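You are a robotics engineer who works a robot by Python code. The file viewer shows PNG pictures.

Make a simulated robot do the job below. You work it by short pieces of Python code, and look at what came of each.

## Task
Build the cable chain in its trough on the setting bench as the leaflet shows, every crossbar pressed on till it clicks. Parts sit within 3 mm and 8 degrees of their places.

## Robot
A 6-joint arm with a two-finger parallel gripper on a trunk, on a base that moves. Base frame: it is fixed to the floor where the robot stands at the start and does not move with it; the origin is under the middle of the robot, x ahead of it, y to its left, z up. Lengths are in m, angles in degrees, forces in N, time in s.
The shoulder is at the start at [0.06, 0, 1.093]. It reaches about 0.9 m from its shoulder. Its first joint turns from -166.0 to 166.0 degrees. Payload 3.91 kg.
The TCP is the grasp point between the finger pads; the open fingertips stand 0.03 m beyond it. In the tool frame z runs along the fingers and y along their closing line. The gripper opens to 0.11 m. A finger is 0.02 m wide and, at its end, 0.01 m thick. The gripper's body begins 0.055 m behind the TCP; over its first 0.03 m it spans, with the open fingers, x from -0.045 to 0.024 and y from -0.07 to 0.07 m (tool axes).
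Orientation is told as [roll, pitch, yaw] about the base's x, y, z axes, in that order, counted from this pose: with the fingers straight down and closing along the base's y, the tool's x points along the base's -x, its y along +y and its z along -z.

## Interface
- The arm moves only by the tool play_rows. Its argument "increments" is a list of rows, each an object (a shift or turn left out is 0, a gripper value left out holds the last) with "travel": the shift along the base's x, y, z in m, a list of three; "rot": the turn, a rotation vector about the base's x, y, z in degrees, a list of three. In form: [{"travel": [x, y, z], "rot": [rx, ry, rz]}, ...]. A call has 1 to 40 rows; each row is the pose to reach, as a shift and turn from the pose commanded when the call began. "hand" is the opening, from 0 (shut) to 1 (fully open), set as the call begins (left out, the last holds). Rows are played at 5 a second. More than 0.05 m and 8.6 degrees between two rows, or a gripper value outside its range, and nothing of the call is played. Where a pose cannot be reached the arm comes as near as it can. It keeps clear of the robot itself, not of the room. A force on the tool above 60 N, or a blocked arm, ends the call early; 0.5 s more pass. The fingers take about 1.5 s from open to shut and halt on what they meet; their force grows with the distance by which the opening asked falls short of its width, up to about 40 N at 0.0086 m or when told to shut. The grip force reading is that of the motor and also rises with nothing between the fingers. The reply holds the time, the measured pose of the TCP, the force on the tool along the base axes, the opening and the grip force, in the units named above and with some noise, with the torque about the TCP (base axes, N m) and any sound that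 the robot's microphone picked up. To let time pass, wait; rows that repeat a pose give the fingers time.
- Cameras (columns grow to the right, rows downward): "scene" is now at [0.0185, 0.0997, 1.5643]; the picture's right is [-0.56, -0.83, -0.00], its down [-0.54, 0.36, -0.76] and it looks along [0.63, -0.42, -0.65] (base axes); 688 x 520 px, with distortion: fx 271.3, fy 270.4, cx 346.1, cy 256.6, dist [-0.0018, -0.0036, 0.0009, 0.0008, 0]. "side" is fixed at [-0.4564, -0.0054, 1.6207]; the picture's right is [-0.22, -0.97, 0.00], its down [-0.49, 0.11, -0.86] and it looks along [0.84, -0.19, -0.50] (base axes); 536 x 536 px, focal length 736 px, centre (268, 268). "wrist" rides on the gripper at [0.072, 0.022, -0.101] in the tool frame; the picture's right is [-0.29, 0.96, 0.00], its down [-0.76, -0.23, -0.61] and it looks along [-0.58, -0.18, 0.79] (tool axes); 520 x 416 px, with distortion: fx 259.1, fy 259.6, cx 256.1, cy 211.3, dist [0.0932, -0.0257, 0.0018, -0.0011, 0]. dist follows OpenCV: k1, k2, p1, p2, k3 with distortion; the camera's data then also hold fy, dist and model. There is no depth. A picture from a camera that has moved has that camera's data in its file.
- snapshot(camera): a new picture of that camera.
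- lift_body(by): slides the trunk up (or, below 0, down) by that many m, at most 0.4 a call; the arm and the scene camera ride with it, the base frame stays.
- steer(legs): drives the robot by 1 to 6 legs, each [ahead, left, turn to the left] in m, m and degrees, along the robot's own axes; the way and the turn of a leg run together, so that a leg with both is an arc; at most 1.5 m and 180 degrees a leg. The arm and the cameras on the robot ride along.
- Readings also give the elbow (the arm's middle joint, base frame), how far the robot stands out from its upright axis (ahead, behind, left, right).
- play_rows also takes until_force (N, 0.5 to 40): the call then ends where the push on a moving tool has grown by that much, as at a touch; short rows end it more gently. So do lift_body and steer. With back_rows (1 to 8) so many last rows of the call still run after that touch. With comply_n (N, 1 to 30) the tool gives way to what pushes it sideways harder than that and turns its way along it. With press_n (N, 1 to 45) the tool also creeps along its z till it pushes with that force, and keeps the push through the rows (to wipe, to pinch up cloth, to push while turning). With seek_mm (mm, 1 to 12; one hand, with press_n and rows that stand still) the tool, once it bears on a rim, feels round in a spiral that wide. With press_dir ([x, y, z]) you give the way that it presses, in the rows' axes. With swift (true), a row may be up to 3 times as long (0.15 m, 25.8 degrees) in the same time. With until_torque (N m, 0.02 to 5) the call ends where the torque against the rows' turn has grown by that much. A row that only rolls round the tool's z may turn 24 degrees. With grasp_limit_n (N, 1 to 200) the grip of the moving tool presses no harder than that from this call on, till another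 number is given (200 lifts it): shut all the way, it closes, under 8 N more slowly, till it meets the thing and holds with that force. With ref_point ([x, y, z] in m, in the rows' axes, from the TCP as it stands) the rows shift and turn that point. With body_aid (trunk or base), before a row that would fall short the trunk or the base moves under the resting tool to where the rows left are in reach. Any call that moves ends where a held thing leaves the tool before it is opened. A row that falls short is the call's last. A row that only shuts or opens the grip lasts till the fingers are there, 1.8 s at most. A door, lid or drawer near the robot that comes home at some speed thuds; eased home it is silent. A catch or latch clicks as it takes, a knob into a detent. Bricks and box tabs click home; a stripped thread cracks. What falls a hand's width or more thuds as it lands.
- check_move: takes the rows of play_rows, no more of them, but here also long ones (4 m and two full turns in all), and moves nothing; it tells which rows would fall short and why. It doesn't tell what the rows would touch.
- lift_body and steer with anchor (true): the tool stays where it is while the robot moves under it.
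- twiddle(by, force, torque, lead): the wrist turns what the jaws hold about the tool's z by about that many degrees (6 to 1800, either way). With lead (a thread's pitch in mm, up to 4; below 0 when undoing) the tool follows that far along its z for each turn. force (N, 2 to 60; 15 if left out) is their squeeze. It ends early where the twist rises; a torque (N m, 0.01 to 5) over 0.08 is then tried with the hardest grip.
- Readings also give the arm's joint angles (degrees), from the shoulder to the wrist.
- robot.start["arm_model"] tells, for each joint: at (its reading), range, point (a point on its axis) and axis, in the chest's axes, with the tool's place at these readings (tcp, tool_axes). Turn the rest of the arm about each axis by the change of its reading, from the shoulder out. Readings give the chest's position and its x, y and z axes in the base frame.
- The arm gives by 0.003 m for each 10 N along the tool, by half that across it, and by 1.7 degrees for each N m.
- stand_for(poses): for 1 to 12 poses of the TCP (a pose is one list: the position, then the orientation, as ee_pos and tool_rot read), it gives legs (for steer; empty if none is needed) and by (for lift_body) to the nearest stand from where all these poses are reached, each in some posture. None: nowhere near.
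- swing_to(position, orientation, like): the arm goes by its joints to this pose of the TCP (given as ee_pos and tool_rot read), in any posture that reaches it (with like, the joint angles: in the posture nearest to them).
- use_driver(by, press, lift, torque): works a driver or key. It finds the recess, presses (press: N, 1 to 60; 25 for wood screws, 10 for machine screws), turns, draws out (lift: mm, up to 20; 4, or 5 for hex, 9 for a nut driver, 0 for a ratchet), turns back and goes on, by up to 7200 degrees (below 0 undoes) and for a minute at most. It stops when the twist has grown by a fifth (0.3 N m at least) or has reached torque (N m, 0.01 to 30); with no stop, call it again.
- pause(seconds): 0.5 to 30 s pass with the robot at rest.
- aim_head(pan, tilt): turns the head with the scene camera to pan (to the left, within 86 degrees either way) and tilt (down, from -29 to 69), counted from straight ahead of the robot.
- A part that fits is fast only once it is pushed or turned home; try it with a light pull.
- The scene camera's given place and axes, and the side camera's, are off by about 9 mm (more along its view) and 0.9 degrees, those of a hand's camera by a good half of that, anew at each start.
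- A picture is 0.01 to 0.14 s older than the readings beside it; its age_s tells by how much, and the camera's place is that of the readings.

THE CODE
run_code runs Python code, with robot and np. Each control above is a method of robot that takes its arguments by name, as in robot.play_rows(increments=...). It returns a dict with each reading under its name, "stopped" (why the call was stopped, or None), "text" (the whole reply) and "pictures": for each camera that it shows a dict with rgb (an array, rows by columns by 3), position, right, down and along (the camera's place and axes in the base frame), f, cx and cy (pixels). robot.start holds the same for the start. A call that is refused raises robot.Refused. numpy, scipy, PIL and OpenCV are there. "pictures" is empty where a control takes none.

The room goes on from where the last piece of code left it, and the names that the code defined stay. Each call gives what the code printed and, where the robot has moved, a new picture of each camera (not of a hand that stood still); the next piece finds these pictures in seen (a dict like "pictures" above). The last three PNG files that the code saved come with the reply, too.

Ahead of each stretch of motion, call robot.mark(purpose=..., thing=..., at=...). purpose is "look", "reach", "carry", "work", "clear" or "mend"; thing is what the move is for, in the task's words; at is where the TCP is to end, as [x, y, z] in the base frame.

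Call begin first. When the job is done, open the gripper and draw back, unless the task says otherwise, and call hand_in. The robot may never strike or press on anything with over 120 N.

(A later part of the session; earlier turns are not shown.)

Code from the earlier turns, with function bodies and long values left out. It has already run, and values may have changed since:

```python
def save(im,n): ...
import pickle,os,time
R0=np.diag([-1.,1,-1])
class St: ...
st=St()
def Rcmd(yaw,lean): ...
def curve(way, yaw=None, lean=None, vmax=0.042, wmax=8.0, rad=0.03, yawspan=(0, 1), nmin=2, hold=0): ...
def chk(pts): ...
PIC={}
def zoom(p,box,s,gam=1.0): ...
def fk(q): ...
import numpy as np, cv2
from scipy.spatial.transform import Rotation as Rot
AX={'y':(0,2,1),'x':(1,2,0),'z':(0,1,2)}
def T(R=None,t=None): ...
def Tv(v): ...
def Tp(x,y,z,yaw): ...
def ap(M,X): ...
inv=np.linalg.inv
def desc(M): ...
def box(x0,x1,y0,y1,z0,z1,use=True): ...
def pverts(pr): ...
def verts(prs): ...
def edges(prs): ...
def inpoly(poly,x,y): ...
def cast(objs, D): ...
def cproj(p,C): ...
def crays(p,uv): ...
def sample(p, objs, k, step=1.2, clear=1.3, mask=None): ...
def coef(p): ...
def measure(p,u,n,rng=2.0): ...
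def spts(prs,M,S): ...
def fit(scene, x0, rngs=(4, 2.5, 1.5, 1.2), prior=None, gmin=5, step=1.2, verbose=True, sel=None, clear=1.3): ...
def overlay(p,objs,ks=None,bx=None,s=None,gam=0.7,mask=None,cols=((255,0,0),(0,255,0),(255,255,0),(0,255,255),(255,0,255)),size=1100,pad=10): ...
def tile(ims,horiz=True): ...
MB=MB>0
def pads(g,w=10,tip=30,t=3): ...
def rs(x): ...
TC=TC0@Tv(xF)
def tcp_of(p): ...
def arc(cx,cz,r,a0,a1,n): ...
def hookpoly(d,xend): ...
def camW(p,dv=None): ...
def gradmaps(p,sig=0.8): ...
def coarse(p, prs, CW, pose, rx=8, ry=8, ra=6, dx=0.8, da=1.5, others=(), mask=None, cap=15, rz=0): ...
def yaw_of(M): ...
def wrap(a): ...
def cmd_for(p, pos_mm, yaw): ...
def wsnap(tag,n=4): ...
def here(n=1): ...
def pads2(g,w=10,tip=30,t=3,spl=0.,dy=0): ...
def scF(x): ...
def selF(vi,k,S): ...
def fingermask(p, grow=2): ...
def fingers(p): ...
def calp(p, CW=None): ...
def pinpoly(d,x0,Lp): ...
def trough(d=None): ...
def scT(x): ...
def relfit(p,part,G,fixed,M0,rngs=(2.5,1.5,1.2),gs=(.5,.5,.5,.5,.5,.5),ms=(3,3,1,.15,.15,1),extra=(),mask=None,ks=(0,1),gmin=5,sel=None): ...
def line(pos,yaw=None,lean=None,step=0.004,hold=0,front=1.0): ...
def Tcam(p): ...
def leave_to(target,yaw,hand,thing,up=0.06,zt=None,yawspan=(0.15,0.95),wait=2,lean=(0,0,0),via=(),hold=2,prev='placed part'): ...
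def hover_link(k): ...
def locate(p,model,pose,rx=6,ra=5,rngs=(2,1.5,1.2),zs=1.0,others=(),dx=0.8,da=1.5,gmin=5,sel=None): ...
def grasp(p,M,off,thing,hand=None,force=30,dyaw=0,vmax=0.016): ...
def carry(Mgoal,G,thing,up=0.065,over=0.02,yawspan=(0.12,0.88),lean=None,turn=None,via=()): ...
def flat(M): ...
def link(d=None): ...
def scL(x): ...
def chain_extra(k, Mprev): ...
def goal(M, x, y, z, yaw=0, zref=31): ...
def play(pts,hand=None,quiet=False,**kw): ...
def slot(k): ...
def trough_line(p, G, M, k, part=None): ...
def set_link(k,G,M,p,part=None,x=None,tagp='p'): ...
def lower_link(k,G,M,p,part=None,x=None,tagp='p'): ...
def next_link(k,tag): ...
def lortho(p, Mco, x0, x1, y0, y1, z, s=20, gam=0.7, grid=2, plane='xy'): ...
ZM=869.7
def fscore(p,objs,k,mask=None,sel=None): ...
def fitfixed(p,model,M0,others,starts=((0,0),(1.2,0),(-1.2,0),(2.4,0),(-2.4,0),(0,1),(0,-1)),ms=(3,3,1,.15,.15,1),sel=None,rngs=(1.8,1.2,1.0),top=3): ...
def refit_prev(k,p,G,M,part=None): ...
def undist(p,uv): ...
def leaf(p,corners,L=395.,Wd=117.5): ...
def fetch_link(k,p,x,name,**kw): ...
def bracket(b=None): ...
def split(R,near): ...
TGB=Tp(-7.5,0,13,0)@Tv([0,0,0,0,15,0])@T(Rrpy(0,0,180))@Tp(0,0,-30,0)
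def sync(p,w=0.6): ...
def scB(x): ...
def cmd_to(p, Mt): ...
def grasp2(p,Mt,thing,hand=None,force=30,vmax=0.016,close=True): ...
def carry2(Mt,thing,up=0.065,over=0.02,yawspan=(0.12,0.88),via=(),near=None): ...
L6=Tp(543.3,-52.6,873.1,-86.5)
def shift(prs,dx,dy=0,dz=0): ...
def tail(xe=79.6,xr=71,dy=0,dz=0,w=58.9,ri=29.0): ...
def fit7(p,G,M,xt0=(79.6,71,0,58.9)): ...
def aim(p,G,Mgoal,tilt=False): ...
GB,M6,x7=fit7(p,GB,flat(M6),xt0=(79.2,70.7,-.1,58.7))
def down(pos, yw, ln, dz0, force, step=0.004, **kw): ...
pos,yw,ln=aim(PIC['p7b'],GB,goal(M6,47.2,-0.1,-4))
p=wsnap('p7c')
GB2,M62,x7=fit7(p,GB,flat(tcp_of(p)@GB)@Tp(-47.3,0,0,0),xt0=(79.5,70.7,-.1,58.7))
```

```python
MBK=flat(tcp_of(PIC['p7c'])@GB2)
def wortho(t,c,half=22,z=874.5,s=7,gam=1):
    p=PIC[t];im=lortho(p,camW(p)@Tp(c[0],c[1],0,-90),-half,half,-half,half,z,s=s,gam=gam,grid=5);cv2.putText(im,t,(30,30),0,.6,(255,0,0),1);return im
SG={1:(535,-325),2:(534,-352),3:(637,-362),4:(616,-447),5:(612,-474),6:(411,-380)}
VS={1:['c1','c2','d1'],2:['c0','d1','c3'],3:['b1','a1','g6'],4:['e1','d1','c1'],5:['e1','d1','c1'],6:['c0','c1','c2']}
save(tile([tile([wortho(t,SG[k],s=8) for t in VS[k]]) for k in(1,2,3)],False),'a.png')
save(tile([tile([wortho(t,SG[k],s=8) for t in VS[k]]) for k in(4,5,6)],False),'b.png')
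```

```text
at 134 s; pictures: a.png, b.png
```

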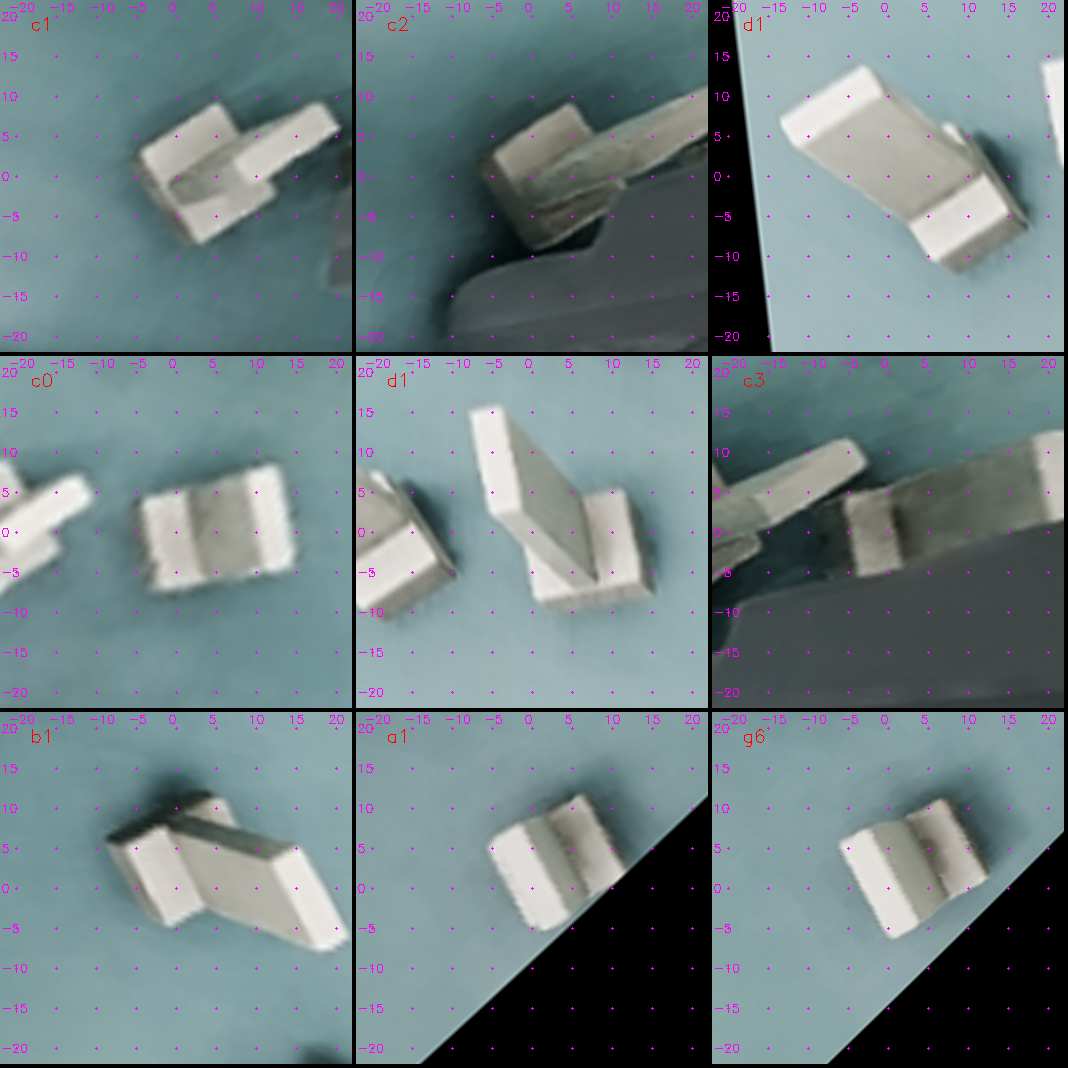

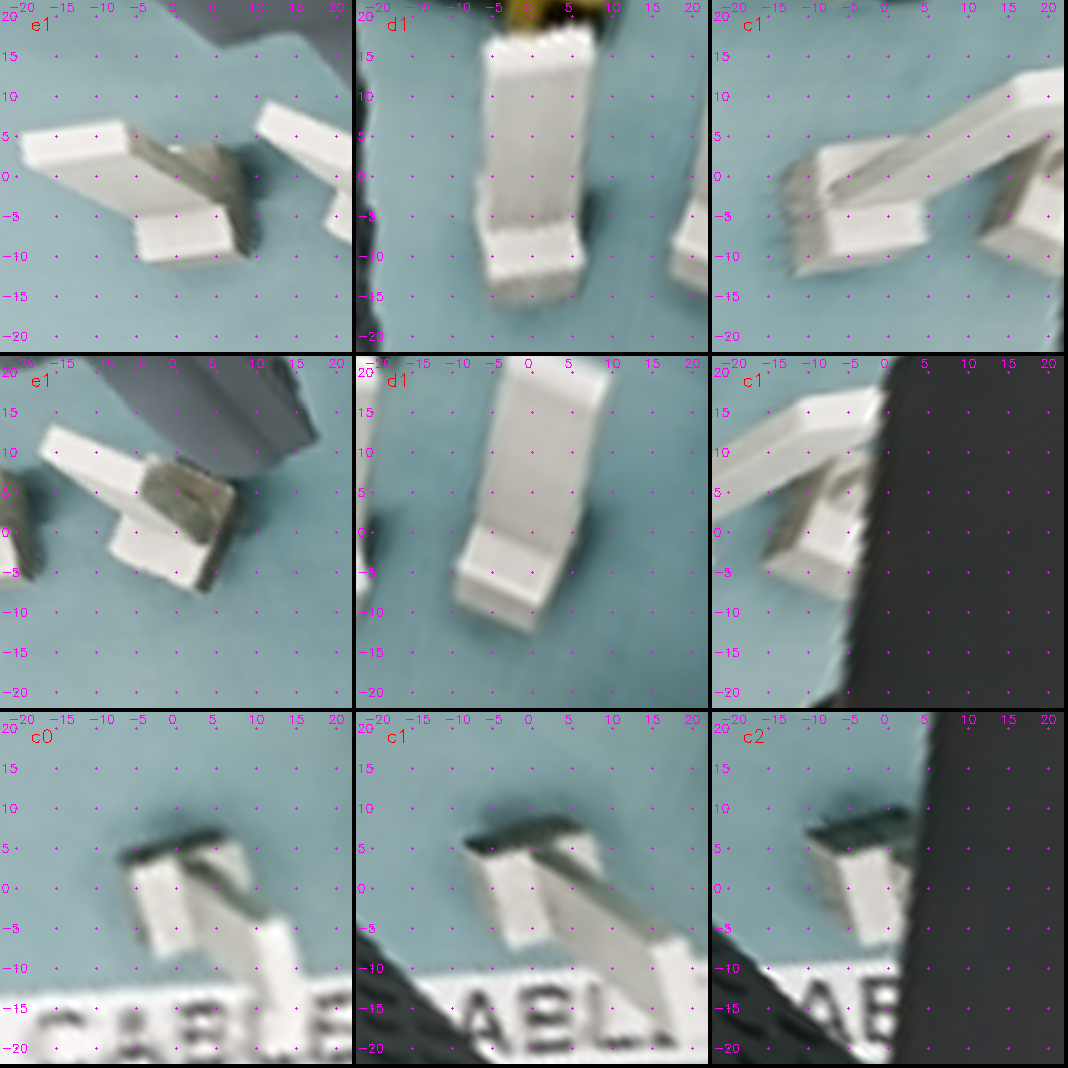

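```python
SD=dict(fx=6,fy=7.2,fh=5.5,bx=6,by=1.8,H=28)
def sep(d=None):
    d=SD if d is None else d
    return [box(-d['fx'],d['fx'],-d['fy'],d['fy'],0,d['fh']),box(-d['bx'],d['bx'],-d['by'],d['by'],d['fh']-.5,d['H'])]
SP={1:[533.5,-330,-58],2:[533,-357,10],3:[640,-364,28],4:[612.5,-446,-85],5:[613,-473,-115],6:[410,-381,15]}
VS={1:['c0','c1','d1','e1'],2:['c0','d1'],3:['c0','b1','g6','e1'],4:['e1','d1','c1'],5:['e1','d1'],6:['c0','c1']}
obs=[]
for k in VS:
    for t in VS[k]:
        p=PIC[t];u=cproj(p,ap(camW(p),[[SP[k][0],SP[k][1],880]]))[0]
        if not(10<u[0]<510 and 10<u[1]<260): print('skip',k,t);continue
        q=coarse(p,sep(),camW(p),(SP[k][0],SP[k][1],ZM,SP[k][2]),rx=6,ry=6,ra=6,dx=.6,da=2,others=[fingers(p)],mask=MB);print(k,t,q,round(coarse.score,1));obs.append((k,t,q))
sk=list(SD);S0=dict(SD)
def scS(x):
    d=dict(zip(sk,x[:6]));m=sep(d);return [(PIC[t],[(m,camW(PIC[t])@Tp(*x[6+4*i:10+4*i])),fingers(PIC[t])],[0],MB) for i,(k,t,q) in enumerate(obs)]
x0=np.r_[[SD[k] for k in sk],np.concatenate([q for k,t,q in obs])]
x,sd=fit(scS,x0,rngs=(3,2,1.5,1.2),step=1.0,prior=lambda x:np.r_[(x[:6]-x0[:6])/2,(x[8::4]-ZM)/.8]*.6)
print({k:(round(v,2),round(s,2)) for k,v,s in zip(sk,x[:6].tolist(),sd[:6].tolist())});xS=x
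for (k,t,q),v in zip(obs,x[6:].reshape(-1,4)): print(k,t,v.round(1))
ims=[overlay(*s[:2],ks=[0],size=300,gam=1,pad=5) for s in scS(x)];save(tile([tile(ims[i:i+5]) for i in range(0,len(ims),5)],False),'a.png')
```

```text
1 c0 [ 534.7 -329.4  869.7  -58. ] 13.9
1 c1 [ 535.9 -329.4  869.7  -58. ] 12.4
1 d1 [ 532.3 -332.4  869.7  -52. ] 9.7
skip 1 e1
2 c0 [ 533.6 -355.8  869.7   10. ] 13.8
2 d1 [ 531.8 -358.2  869.7   12. ] 10.1
3 c0 [ 638.8 -364.6  869.7   30. ] 11.5
3 b1 [ 640.6 -363.4  869.7   32. ] 11.9
3 g6 [ 640.  -365.8  869.7   30. ] 10.9
3 e1 [ 638.8 -368.2  869.7   30. ] 11.0
4 e1 [ 612.5 -448.4  869.7  -87. ] 10.6
4 d1 [ 615.5 -446.6  869.7  -87. ] 13.4
4 c1 [ 613.7 -444.8  869.7  -79. ] 10.1
5 e1 [ 613.6 -473.6  869.7 -111. ] 12.4
5 d1 [ 612.4 -473.   869.7 -115. ] 13.9
6 c0 [ 410.6 -382.8  869.7   19. ] 11.7
6 c1 [ 411.2 -382.2  869.7   19. ] 10.8
fit: v0k0 n61 0.20 v1k0 n146 0.21 v2k0 n235 0.22 v3k0 n82 0.18 v4k0 n197 0.24 v5k0 n129 0.30 v6k0 n203 0.18 v7k0 n206 0.21 v8k0 n186 0.27 v9k0 n172 0.25 v10k0 n75 0.39 v11k0 n134 0.35 v12k0 n127 0.22 v13k0 n82 0.24 v14k0 n64 0.29 v15k0 n115 0.24
{'fx': (5.85, 0.03), 'fy': (6.84, 0.03), 'fh': (4.88, 0.1), 'bx': (5.78, 0.03), 'by': (1.81, 0.02), 'H': (26.7, 0.1)}
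1 c0 [ 534.3 -329.3  869.7  -58. ]
1 c1 [ 535.3 -328.9  870.   -57. ]
1 d1 [ 533.  -331.9  869.7  -57.2]
2 c0 [ 533.6 -355.4  869.9   11.1]
2 d1 [ 532.4 -357.9  869.5   11. ]
3 c0 [ 638.8 -364.6  869.8   28.9]
3 b1 [ 640.4 -364.3  869.6   28.7]
3 g6 [ 640.  -365.7  869.6   28.3]
3 e1 [ 639.  -367.6  869.8   28.1]
4 e1 [ 612.8 -447.4  869.4  -82.5]
4 d1 [ 614.4 -446.7  869.8  -82.8]
4 c1 [ 613.5 -444.8  869.6  -82.3]
5 e1 [ 613.5 -473.5  869.7 -112.8]
5 d1 [ 611.4 -472.6  869.6 -112.8]
6 c0 [ 409.7 -382.6  869.7   16. ]
6 c1 [ 410.8 -382.2  869.6   16. ]
at 134 s; pictures: a.png
```

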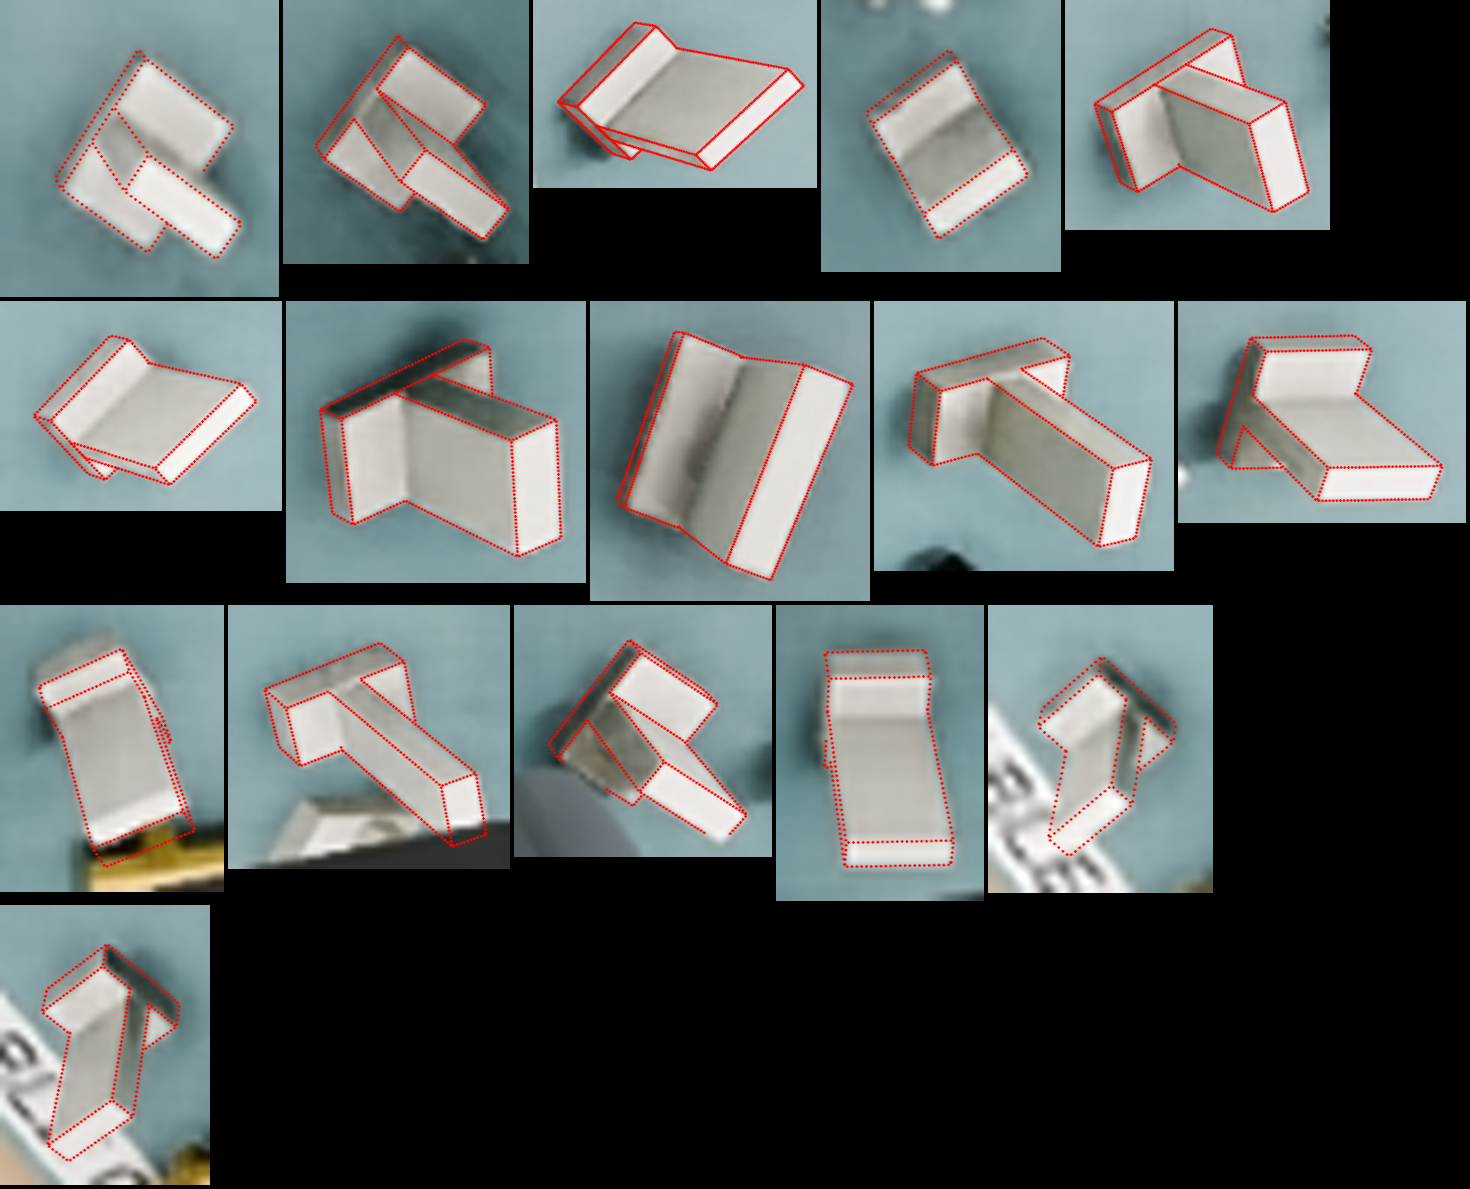

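```python
SD.update(zip(sk,xS[:6]))
SW={1:np.array([534.3,-330,ZM,122.7]),2:np.array([533.2,-356.3,ZM,11]),3:np.array([639.8,-365,ZM,28.5]),4:np.array([613,-446.6,ZM,97.5]),5:np.array([613,-473.3,ZM,67.2]),6:np.array([410.4,-382.4,ZM,16])}
robot.mark(purpose="clear",thing="end bracket",at=(st.p+[0,0,.045]).round(4).tolist())
r=play(here(2)+curve([st.p+[0,0,0.045]],vmax=0.018),hand=0.62)
TGS=Tp(4,0,44,0)@T(R0)
def go_hover(Mt,thing,hand,via=(),yawspan=(0,0.9)):
    pos=Mt[:3,3]/1000;yw,ln=split(Mt[:3,:3],st.yaw)
    pts=curve(list(via)+[pos],yaw=yw,lean=ln,rad=0.04,yawspan=yawspan,hold=2)
    if not chk(pts): raise Exception('reach')
    robot.mark(purpose="reach",thing=thing,at=pos.round(4).tolist());return play(pts,hand=hand)
r=go_hover(Tp(*SW[1])@Tp(0,0,35,0)@TGS,"first separator",0.13,via=[[0.538,-0.25,0.968]])
p=wsnap('s1a');sync(p);xs=locate(p,sep(),SW[1],rx=5,ra=4,dx=.6,da=2,zs=.7)
save(overlay(*locate.sc[:2],ks=[0],mask=MB,pad=40,gam=1,size=900),'a.png')
```

```text
time_s: 135.6 | ee_pos: [0.5466, -0.1006, 0.9599] | tool_rot: [0.1, -15.0, 94.1] | force: [1.3, -0.7, 0.8] | moment: [-0.01, 0.02, 0.0] | finger_gap: 0.0682 | grip_force: 0.0 | joint angles: [-17.5, 42.2, 0.0, 84.0, 18.6, 51.7, -88.0] | joints allow a turn about the tool's z of: [260.0, -80.0]
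time_s: 137.7 | ee_pos: [0.5311, -0.3273, 0.948] | tool_rot: [-0.1, 0.0, 122.7] | force: [-0.3, 0.4, 0.4] | mean force: [0.11, -0.13, -0.34] | moment: [-0.01, 0.02, 0.01] | finger_gap: 0.0147 | grip_force: 0.1 | joint angles: [4.0, 38.3, 0.0, 92.6, 0.0, 49.0, -126.8] | joints allow a turn about the tool's z of: [300.0, -40.0]
 sync [-1.  -0.9 -0.8]
fit: v0k0 n121 0.21
 located [ 534.67 -330.61  869.57  123.58] sd [0.08 0.25 0.63 0.76] off guess [ 0.4 -0.6 -0.1  0.9] score 12.1
at 138 s; pictures: scene, wrist, side, a.png
```

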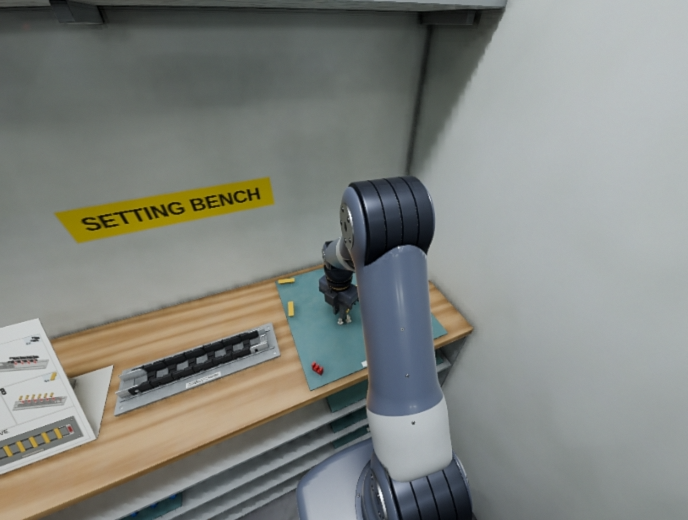

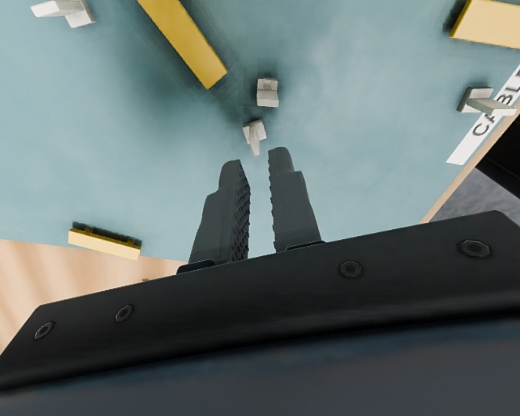

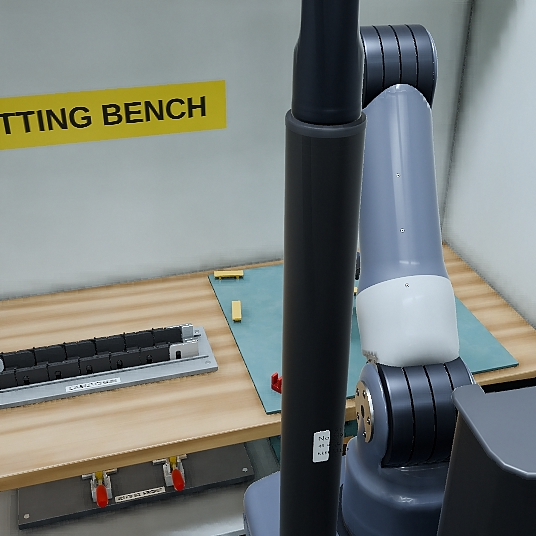

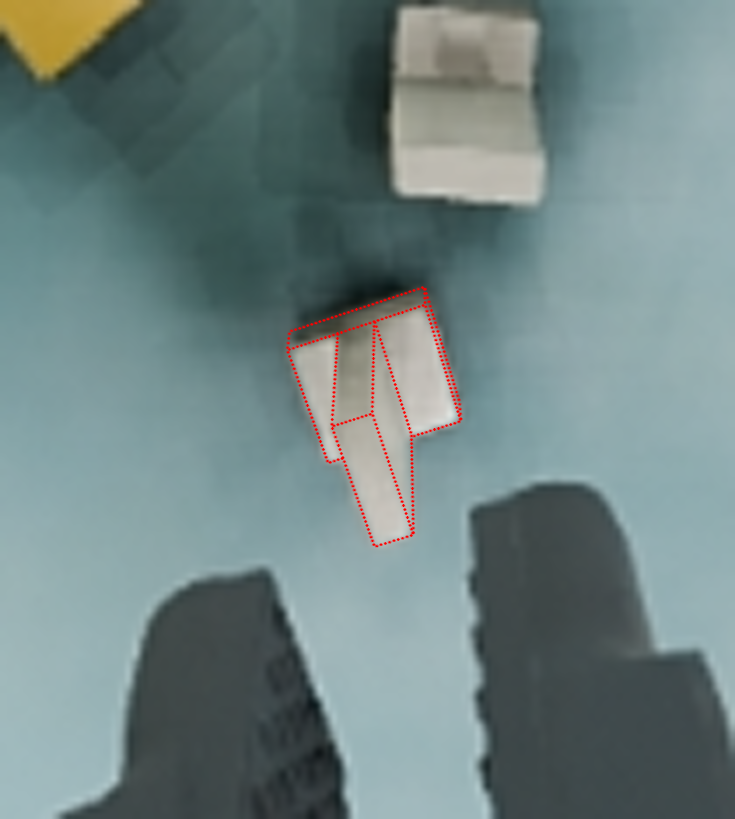

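```python
xs[3]=123.0
r=grasp2(PIC['s1a'],Tp(*xs)@TGS,"first separator",close=False,vmax=0.012)
p=wsnap('s1b');x1=locate(p,sep(),xs,rx=2.4,ra=2,dx=.6,da=2,zs=.7);print('in tool',desc(inv(tcp_of(p))@Tp(*x1)))
a=overlay(*locate.sc[:2],ks=[0],mask=MB,bx=(215,115,305,225),s=8,gam=1)
r=play(here(1),hand=0,grasp_limit_n=20)
p=wsnap('s1c');x2=locate(p,sep(),x1,rx=2.4,ra=2,dx=.6,da=2,zs=.7);print('in tool',desc(inv(tcp_of(p))@Tp(*x2)))
save(tile([a,overlay(*locate.sc[:2],ks=[0],mask=MB,bx=(215,115,305,225),s=8,gam=1)]),'a.png')
```

```text
time_s: 138.9 | ee_pos: [0.5331, -0.3259, 0.915] | tool_rot: [0.0, 0.1, 123.1] | force: [0.7, -0.1, 0.0] | moment: [-0.01, 0.0, -0.01] | finger_gap: 0.0147 | grip_force: 0.1 | joint angles: [3.8, 42.5, 0.0, 93.1, 0.0, 44.3, -127.1] | joints allow a turn about the tool's z of: [300.0, -40.0]
fit: v0k0 n134 0.33
 located [ 535.43 -329.67  869.69  121.98] sd [0.08 0.28 0.61 0.63] off guess [ 0.8  0.9  0.1 -1. ] score 12.3
in tool [   4.55    0.18   44.85 -179.97    0.   -178.81]
time_s: 140.3 | ee_pos: [0.5333, -0.3262, 0.9154] | tool_rot: [0.1, 0.1, 123.1] | force: [0.5, 0.0, 1.6] | mean force: [0.22, -0.03, 0.61] | moment: [0.03, -0.05, 0.01] | finger_gap: 0.0031 | grip_force: 20.9 | joint angles: [3.8, 42.5, 0.0, 92.9, -0.1, 44.5, -127.0] | joints allow a turn about the tool's z of: [300.0, -40.0]
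fit: v0k0 n65 0.29
 located [ 535.28 -329.82  869.72  123.25] sd [0.12 0.31 0.65 1.07] off guess [-0.2 -0.1  0.   1.3] score 12.0
in tool [  4.22   0.3   45.19 179.93   0.01 179.93]
at 140 s; pictures: scene, wrist, side, a.png
```

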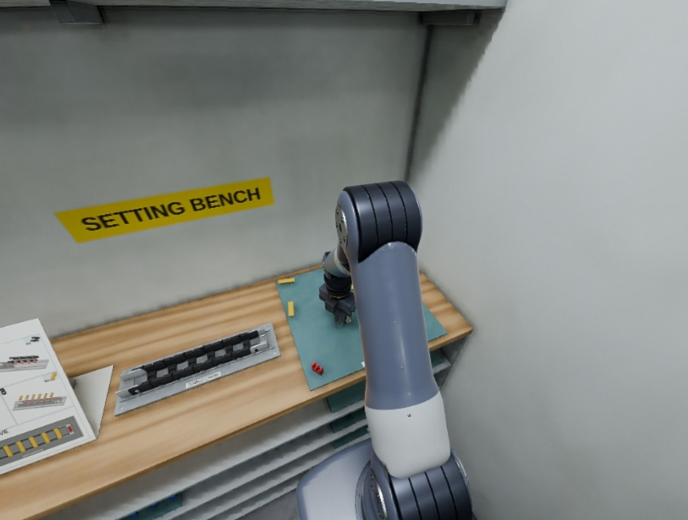

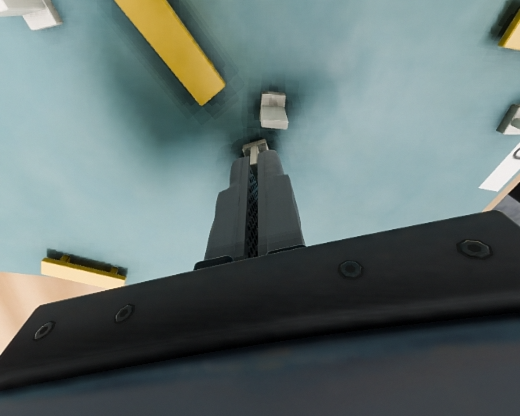

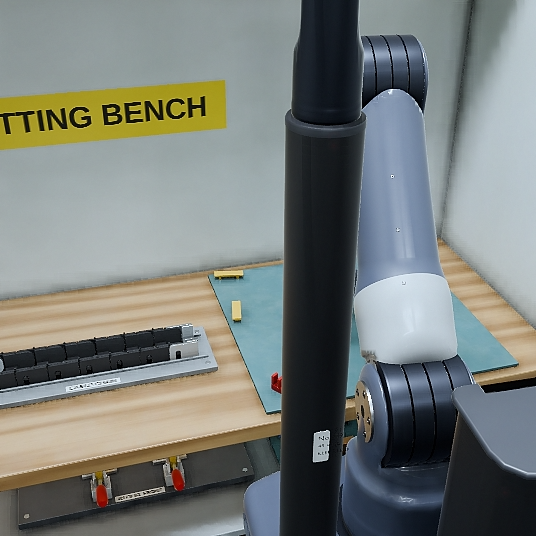

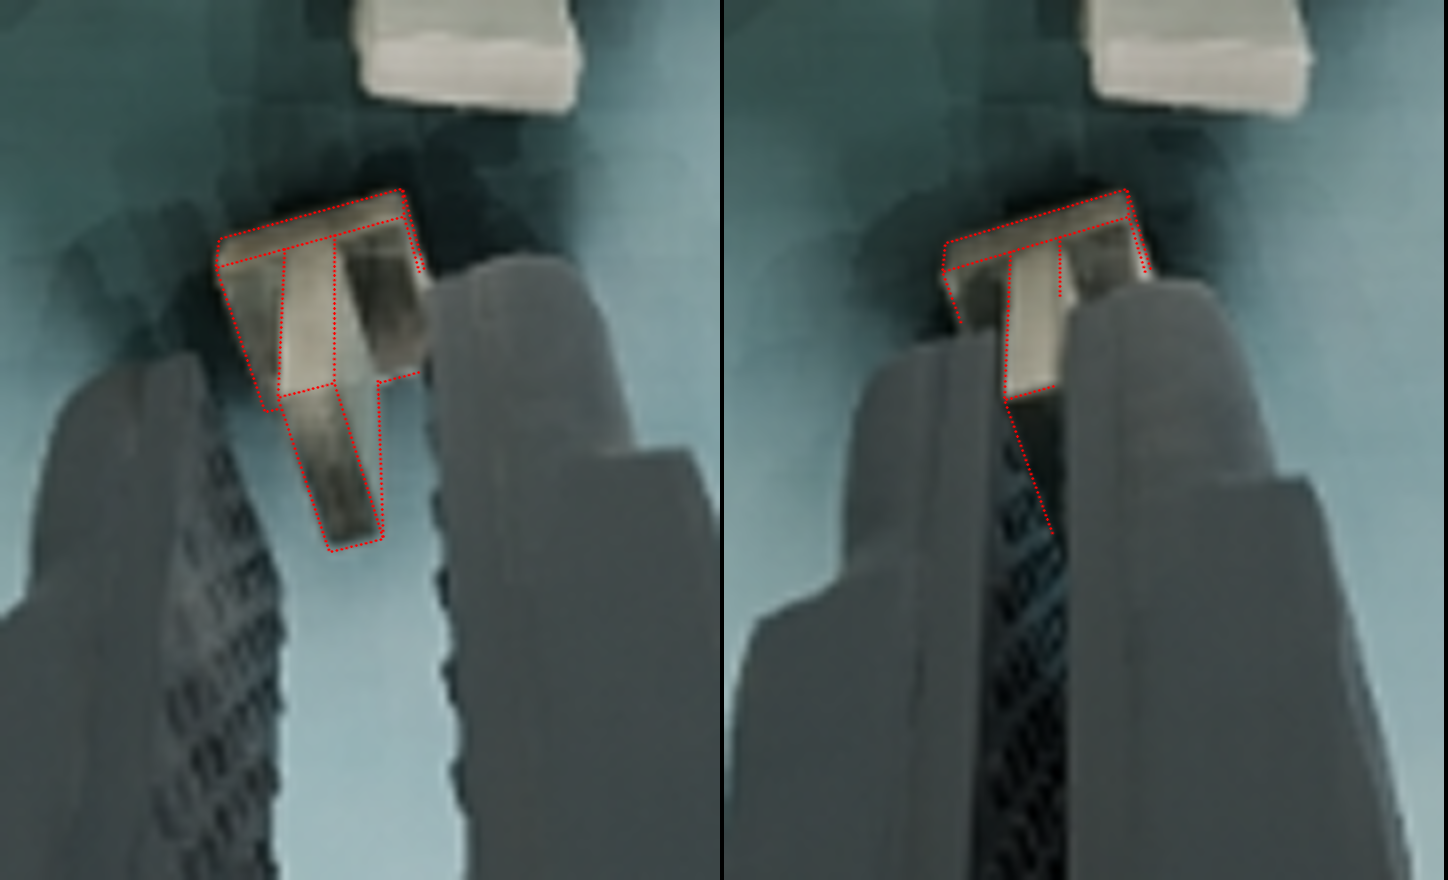

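```python
GS=Tv([4.4,0.25,44.9,0,180,0])
LK=[Tp(528.3,188.8,873.1,-86.5),Tp(531.2,140.5,873.1,-86.5),Tp(534.4,91.9,873.1,-86.5),Tp(537.4,43.5,873.1,-86.5),Tp(540.4,-5.2,873.1,-86.5),Tp(542.9,-53.1,873.0,-86.4)]
FLIP=Tp(0,0,0,180)
r=carry2(LK[0]@Tp(0,0,22,0)@FLIP@inv(GS),"first separator",up=0.05,over=0.025)
p=wsnap('q1a');sync(p)
def neigh(k):
    o=[(link(),LK[k]@Tp(-47.7,0,0,0)) if k>0 else (trough(),LK[0]@Tp(-24.8,0,0,0))]
    o.append((link(),LK[k]@Tp(47.7,0,0,0)) if k<5 else (bracket(),LK[5]@Tp(47.5,0,0,0)))
    return o
C=camW(p)
save(overlay(p,[(sep(),inv(TC)@GS),(link(),C@LK[0])]+[(a,C@b) for a,b in neigh(0)]+[fingers(p)],ks=[0,1,3],mask=MB,bx=(160,20,360,220),s=6,gam=.7),'a.png')
```

```text
time_s: 145.3 | ee_pos: [0.529, 0.1928, 0.9416] | tool_rot: [0.0, 0.2, 93.7] | force: [-0.2, 0.0, 0.2] | mean force: [-0.17, 0.11, -0.04] | moment: [-0.02, 0.02, 0.04] | finger_gap: 0.0031 | grip_force: 20.2 | joint angles: [-48.5, 69.6, 0.0, 32.6, -0.2, 77.9, -45.3] | joints allow a turn about the tool's z of: [210.0, -120.0]
 sync [ 0.  -0.2  1.4]
at 145 s; pictures: scene, wrist, side, a.png
```

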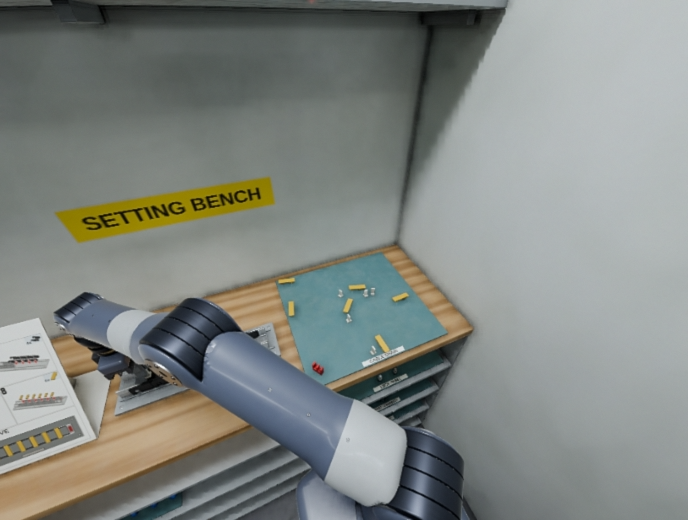

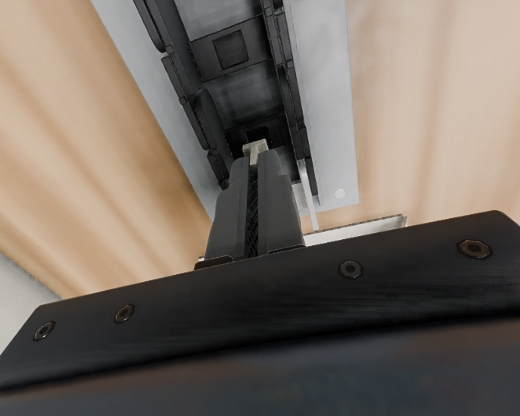

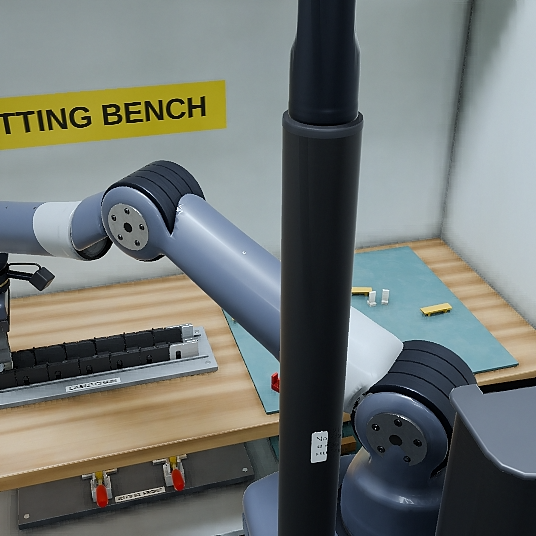

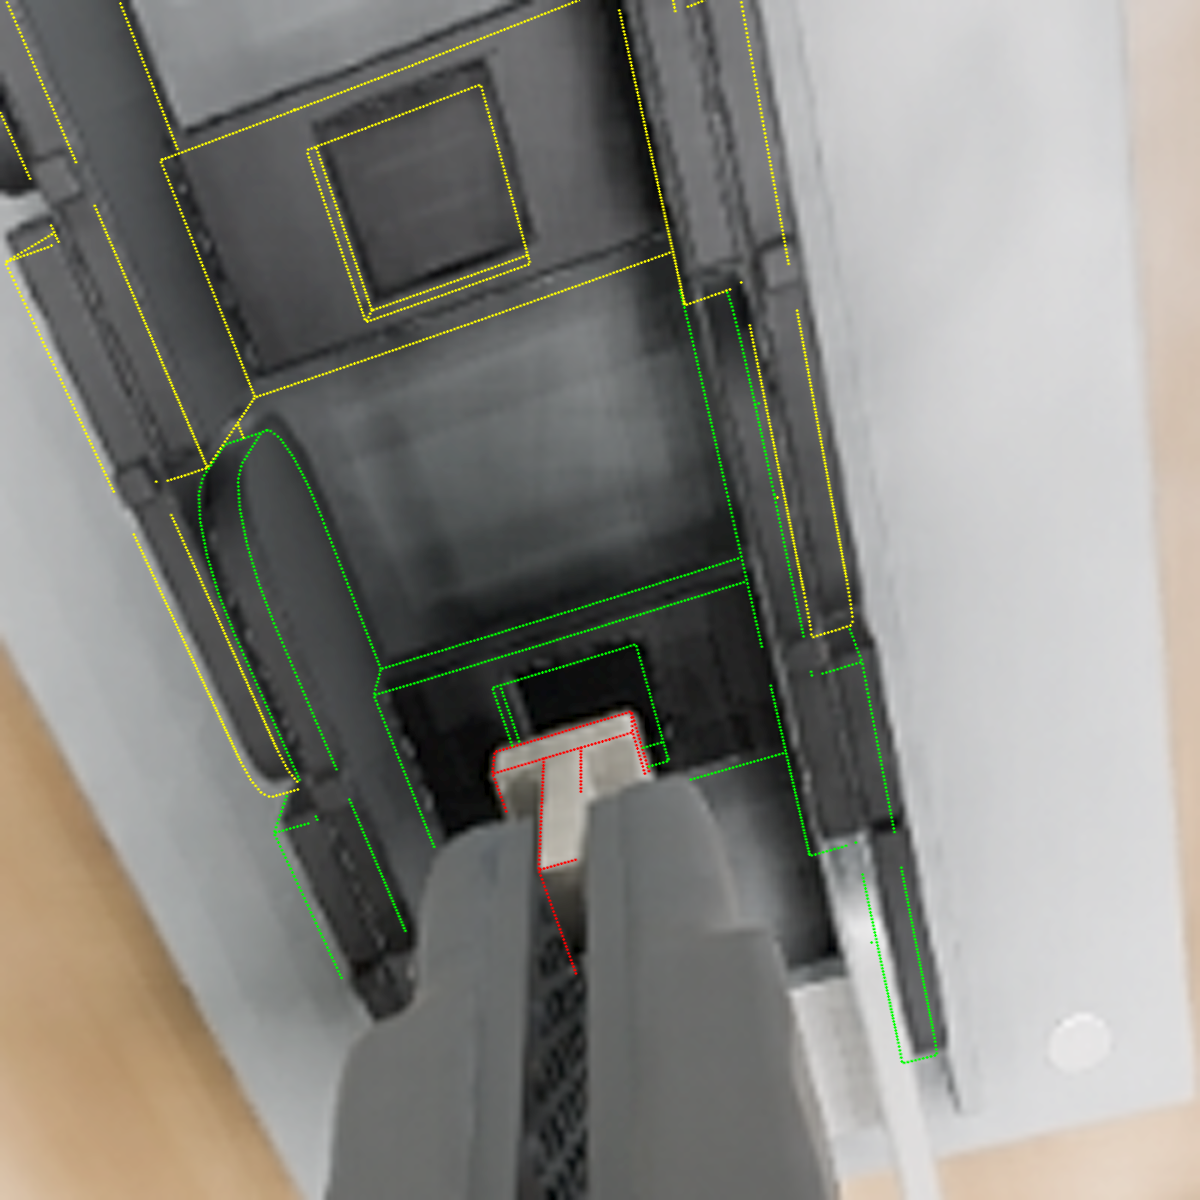

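```python
def bright(p,g=0.6):
    q={k:v for k,v in p.items() if not k.startswith('_')};q['rgb']=np.clip(255*(p['rgb']/255.)**g,0,255).astype(np.uint8) if 'f32' not in p else (255*(p['f32']/255.)**g).astype(np.float32);return q
def wsnap(tag,n=8):
    ps=[robot.snapshot(camera='wrist')['pictures']['wrist'] for i in range(n)]; p=dict(ps[-1])
    p['f32']=np.mean([q['rgb'].astype(np.float32) for q in ps],0);p['rgb']=np.clip(p['f32']+.5,0,255).astype(np.uint8)
    for k in('ee_pos','tool_rot','finger_gap','joint angles','chest position','chest axes'): p[k]=np.array(st.last[k])
    p['cmd']=(st.p.copy(),st.yaw,st.lean.copy());p['tag']=tag; pickle.dump(p,open('pic_%s.pkl'%tag,'wb'));PIC[tag]=p; return p
def show(q,objs,ks,bx,s,name=None):
    qq=dict(q);qq['rgb']=np.clip(q['rgb'],0,255).astype(np.uint8);im=overlay(qq,objs,ks=ks,mask=MB,bx=bx,s=s,gam=1)
    if name: save(im,name)
    return im
REL={0:(47.72,0.),1:(47.61,0.05),2:(47.93,.3),3:(48.06,.1),4:(47.36,.1),5:(47.53,.15)}   # next part in the frame of link k
def fit_chain(p,k,M0,held=(),placed=(),side=+1,search=True):
    # link k together with its neighbour on the camera's side
    q=bright(p);C=camW(p);lk=link()
    nb,rel=((lk if k<5 else bracket()),np.array(REL[k])) if side>0 else ((lk,-np.array(REL[k-1])) if k>0 else (trough(),np.array([-24.85,0])))
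    far=neigh(k)[0 if side>0 else 1];far=(far[0],inv(LK[k])@far[1])
    base=[(a,inv(TC)@G) for a,G in held]+[fingers(p)]
    def objs(M,r): return [(lk,C@M),(nb,C@M@Tp(rel[0]+r[0],rel[1]+r[1],0,r[2])),(far[0],C@M@far[1])]+[(a,C@M@b) for a,b in placed]+base
    M=flat(M0)
    if search:
        both=lk+shift(nb,*rel) if (side>0 or k>0) else lk
        M=Tp(*coarse(q,both,C,desc(M)[[0,1,2,5]],rx=3.6,ry=3.6,ra=0,dx=.4,rz=1,others=objs(M,[0,0,0])[2:],mask=MB))
    sg=np.array([3,3,1,.15,.15,.5,.3,.3,.3])
    x,sd=fit(lambda x:[(q,objs(M@Tv(x[:6]),x[6:]),[0,1],MB)],np.zeros(9),rngs=(1.6,1.2,1.0),prior=lambda x:x/sg*.6,gmin=4)
    M=M@Tv(x[:6]);fit_chain.o=(q,objs(M,x[6:]));print(' link',desc(M),'x',x.round(2),'sd',sd[:3].round(2),'scores',[round(fscore(q,fit_chain.o[1],i),2) for i in(0,1)])
    return M
def fit_held(p,model,G,sg=(.6,.3,.6,.3,.5,.5),others=()):
    x,sd=fit(lambda x:[(p,[(model,inv(TC)@G@Tv(x)),fingers(p)]+list(others),[0],MB)],np.zeros(6),rngs=(2,1.3,1.0),step=.8,prior=lambda x:x/np.array(sg)*.6,verbose=False)
    G=G@Tv(x);print(' held',desc(G),'sd',sd.round(2));return G
cm=p['cmd'];p=wsnap('q1a');p['cmd']=cm
G=fit_held(p,sep(),GS);M=fit_chain(p,0,LK[0],held=[(sep(),G)])
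print('held in link',desc(inv(M)@tcp_of(p)@G@FLIP))
q,o=fit_chain.o;show(q,o,[3,0,1],(160,20,360,220),6,'a.png');save(zoom(bright(p,.45),(215,105,305,175),12).clip(0,255).astype(np.uint8),'b.png')
```

```text
held [  4.48   0.29  44.8  179.98  -0.42 179.97] sd [0.22 0.13 0.52 0.27 0.29 0.44]
fit: v0k0 n456 0.34 v0k1 n619 0.31
 link [526.94 187.35 873.99  -0.18  -0.1  -86.33] x [-0.18 -0.55  0.89 -0.18 -0.1   0.17  0.07  0.13 -0.15] sd [0.06 0.05 0.1 ] scores [np.float64(0.5), np.float64(0.66)]
held in link [-0.9   1.36 22.63  0.18 -0.51  0.09]
at 145 s; pictures: a.png, b.png
```

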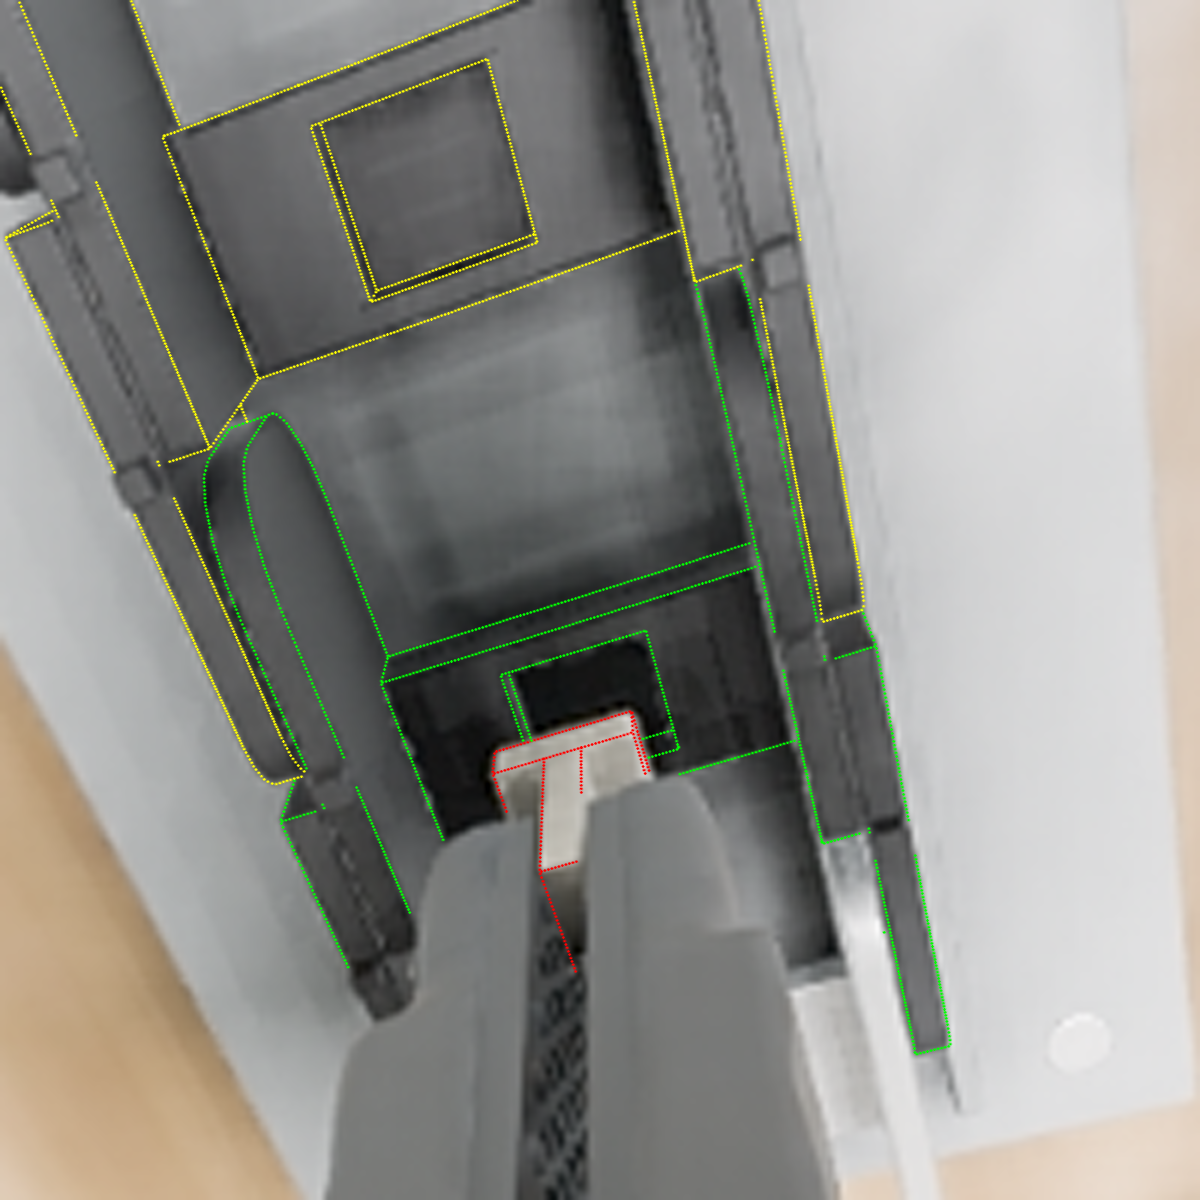

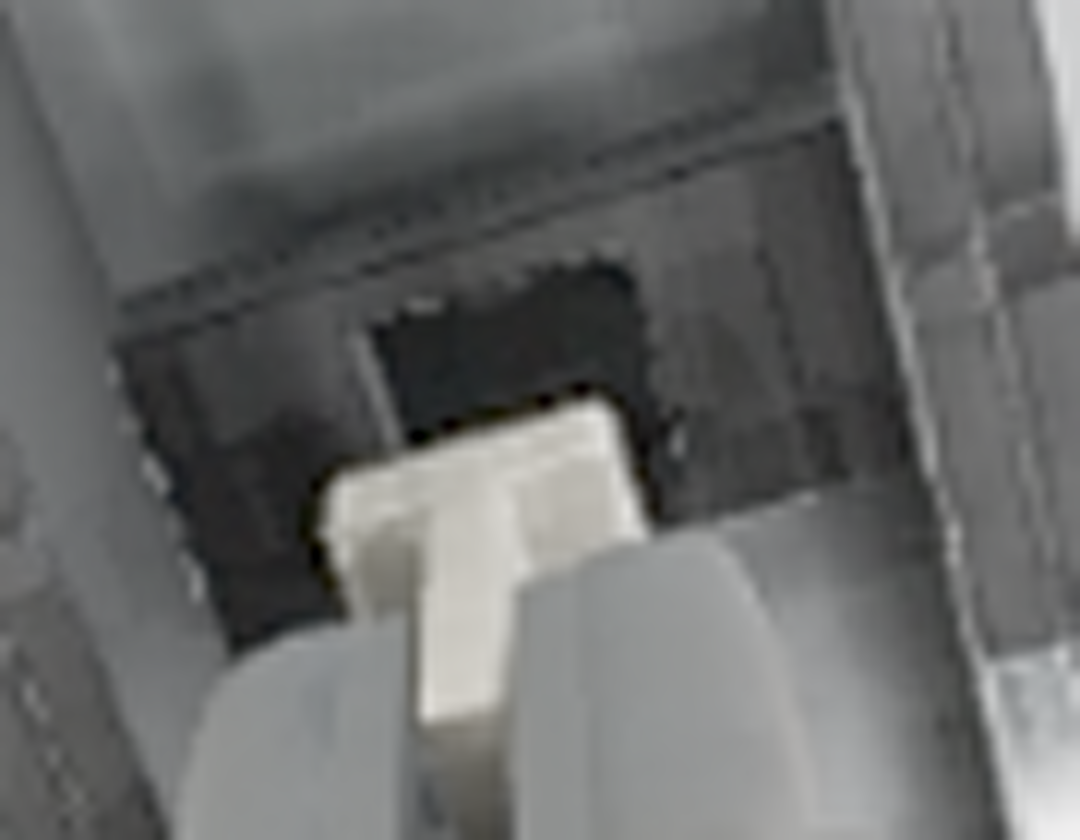

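```python
def sgoal(M,z,x=0,y=0,zref=7): return goal(M,x,y,z,0,zref=zref)@FLIP
pos,yw,ln=aim(p,G,sgoal(M,10.5))
r=play(line(pos,yw,ln,step=0.004,front=.6,hold=2))
p=wsnap('q1b');G=fit_held(p,sep(),G,sg=(.2,.2,.3,.2,.3,.3));M=fit_chain(p,0,M,held=[(sep(),G)])
print('held in link',desc(inv(M)@tcp_of(p)@G@FLIP))
q,o=fit_chain.o;show(q,o,[3,0,1],(160,20,360,220),6,'a.png');save(zoom(bright(p,.45),(215,105,305,175),12).clip(0,255).astype(np.uint8),'b.png')
```

```text
shift mm [ -1.34  -1.01 -12.13] turn [ 0.61  0.04 -0.09]
time_s: 146.6 | ee_pos: [0.5279, 0.1921, 0.9291] | tool_rot: [0.0, 0.3, 93.7] | force: [-0.3, 0.2, 0.7] | mean force: [0.14, -0.13, -0.21] | moment: [-0.01, 0.01, 0.04] | finger_gap: 0.0031 | grip_force: 20.8 | joint angles: [-48.6, 70.2, 0.0, 33.5, -0.2, 76.4, -45.3] | joints allow a turn about the tool's z of: [210.0, -120.0]
 held [  4.49   0.28  44.78 179.96  -0.54 179.98] sd [0.11 0.09 0.25 0.19 0.23 0.29]
fit: v0k0 n434 0.35 v0k1 n710 0.29
 link [527.3  187.58 872.74  -0.15  -0.13 -86.32] x [-0.24 -0.03 -0.25 -0.15 -0.13  0.01  0.04  0.09 -0.19] sd [0.05 0.04 0.09] scores [np.float64(0.52), np.float64(0.68)]
held in link [ 0.18  0.31 10.64  0.13 -0.66  0.06]
at 147 s; pictures: scene, wrist, side, a.png, b.png
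```

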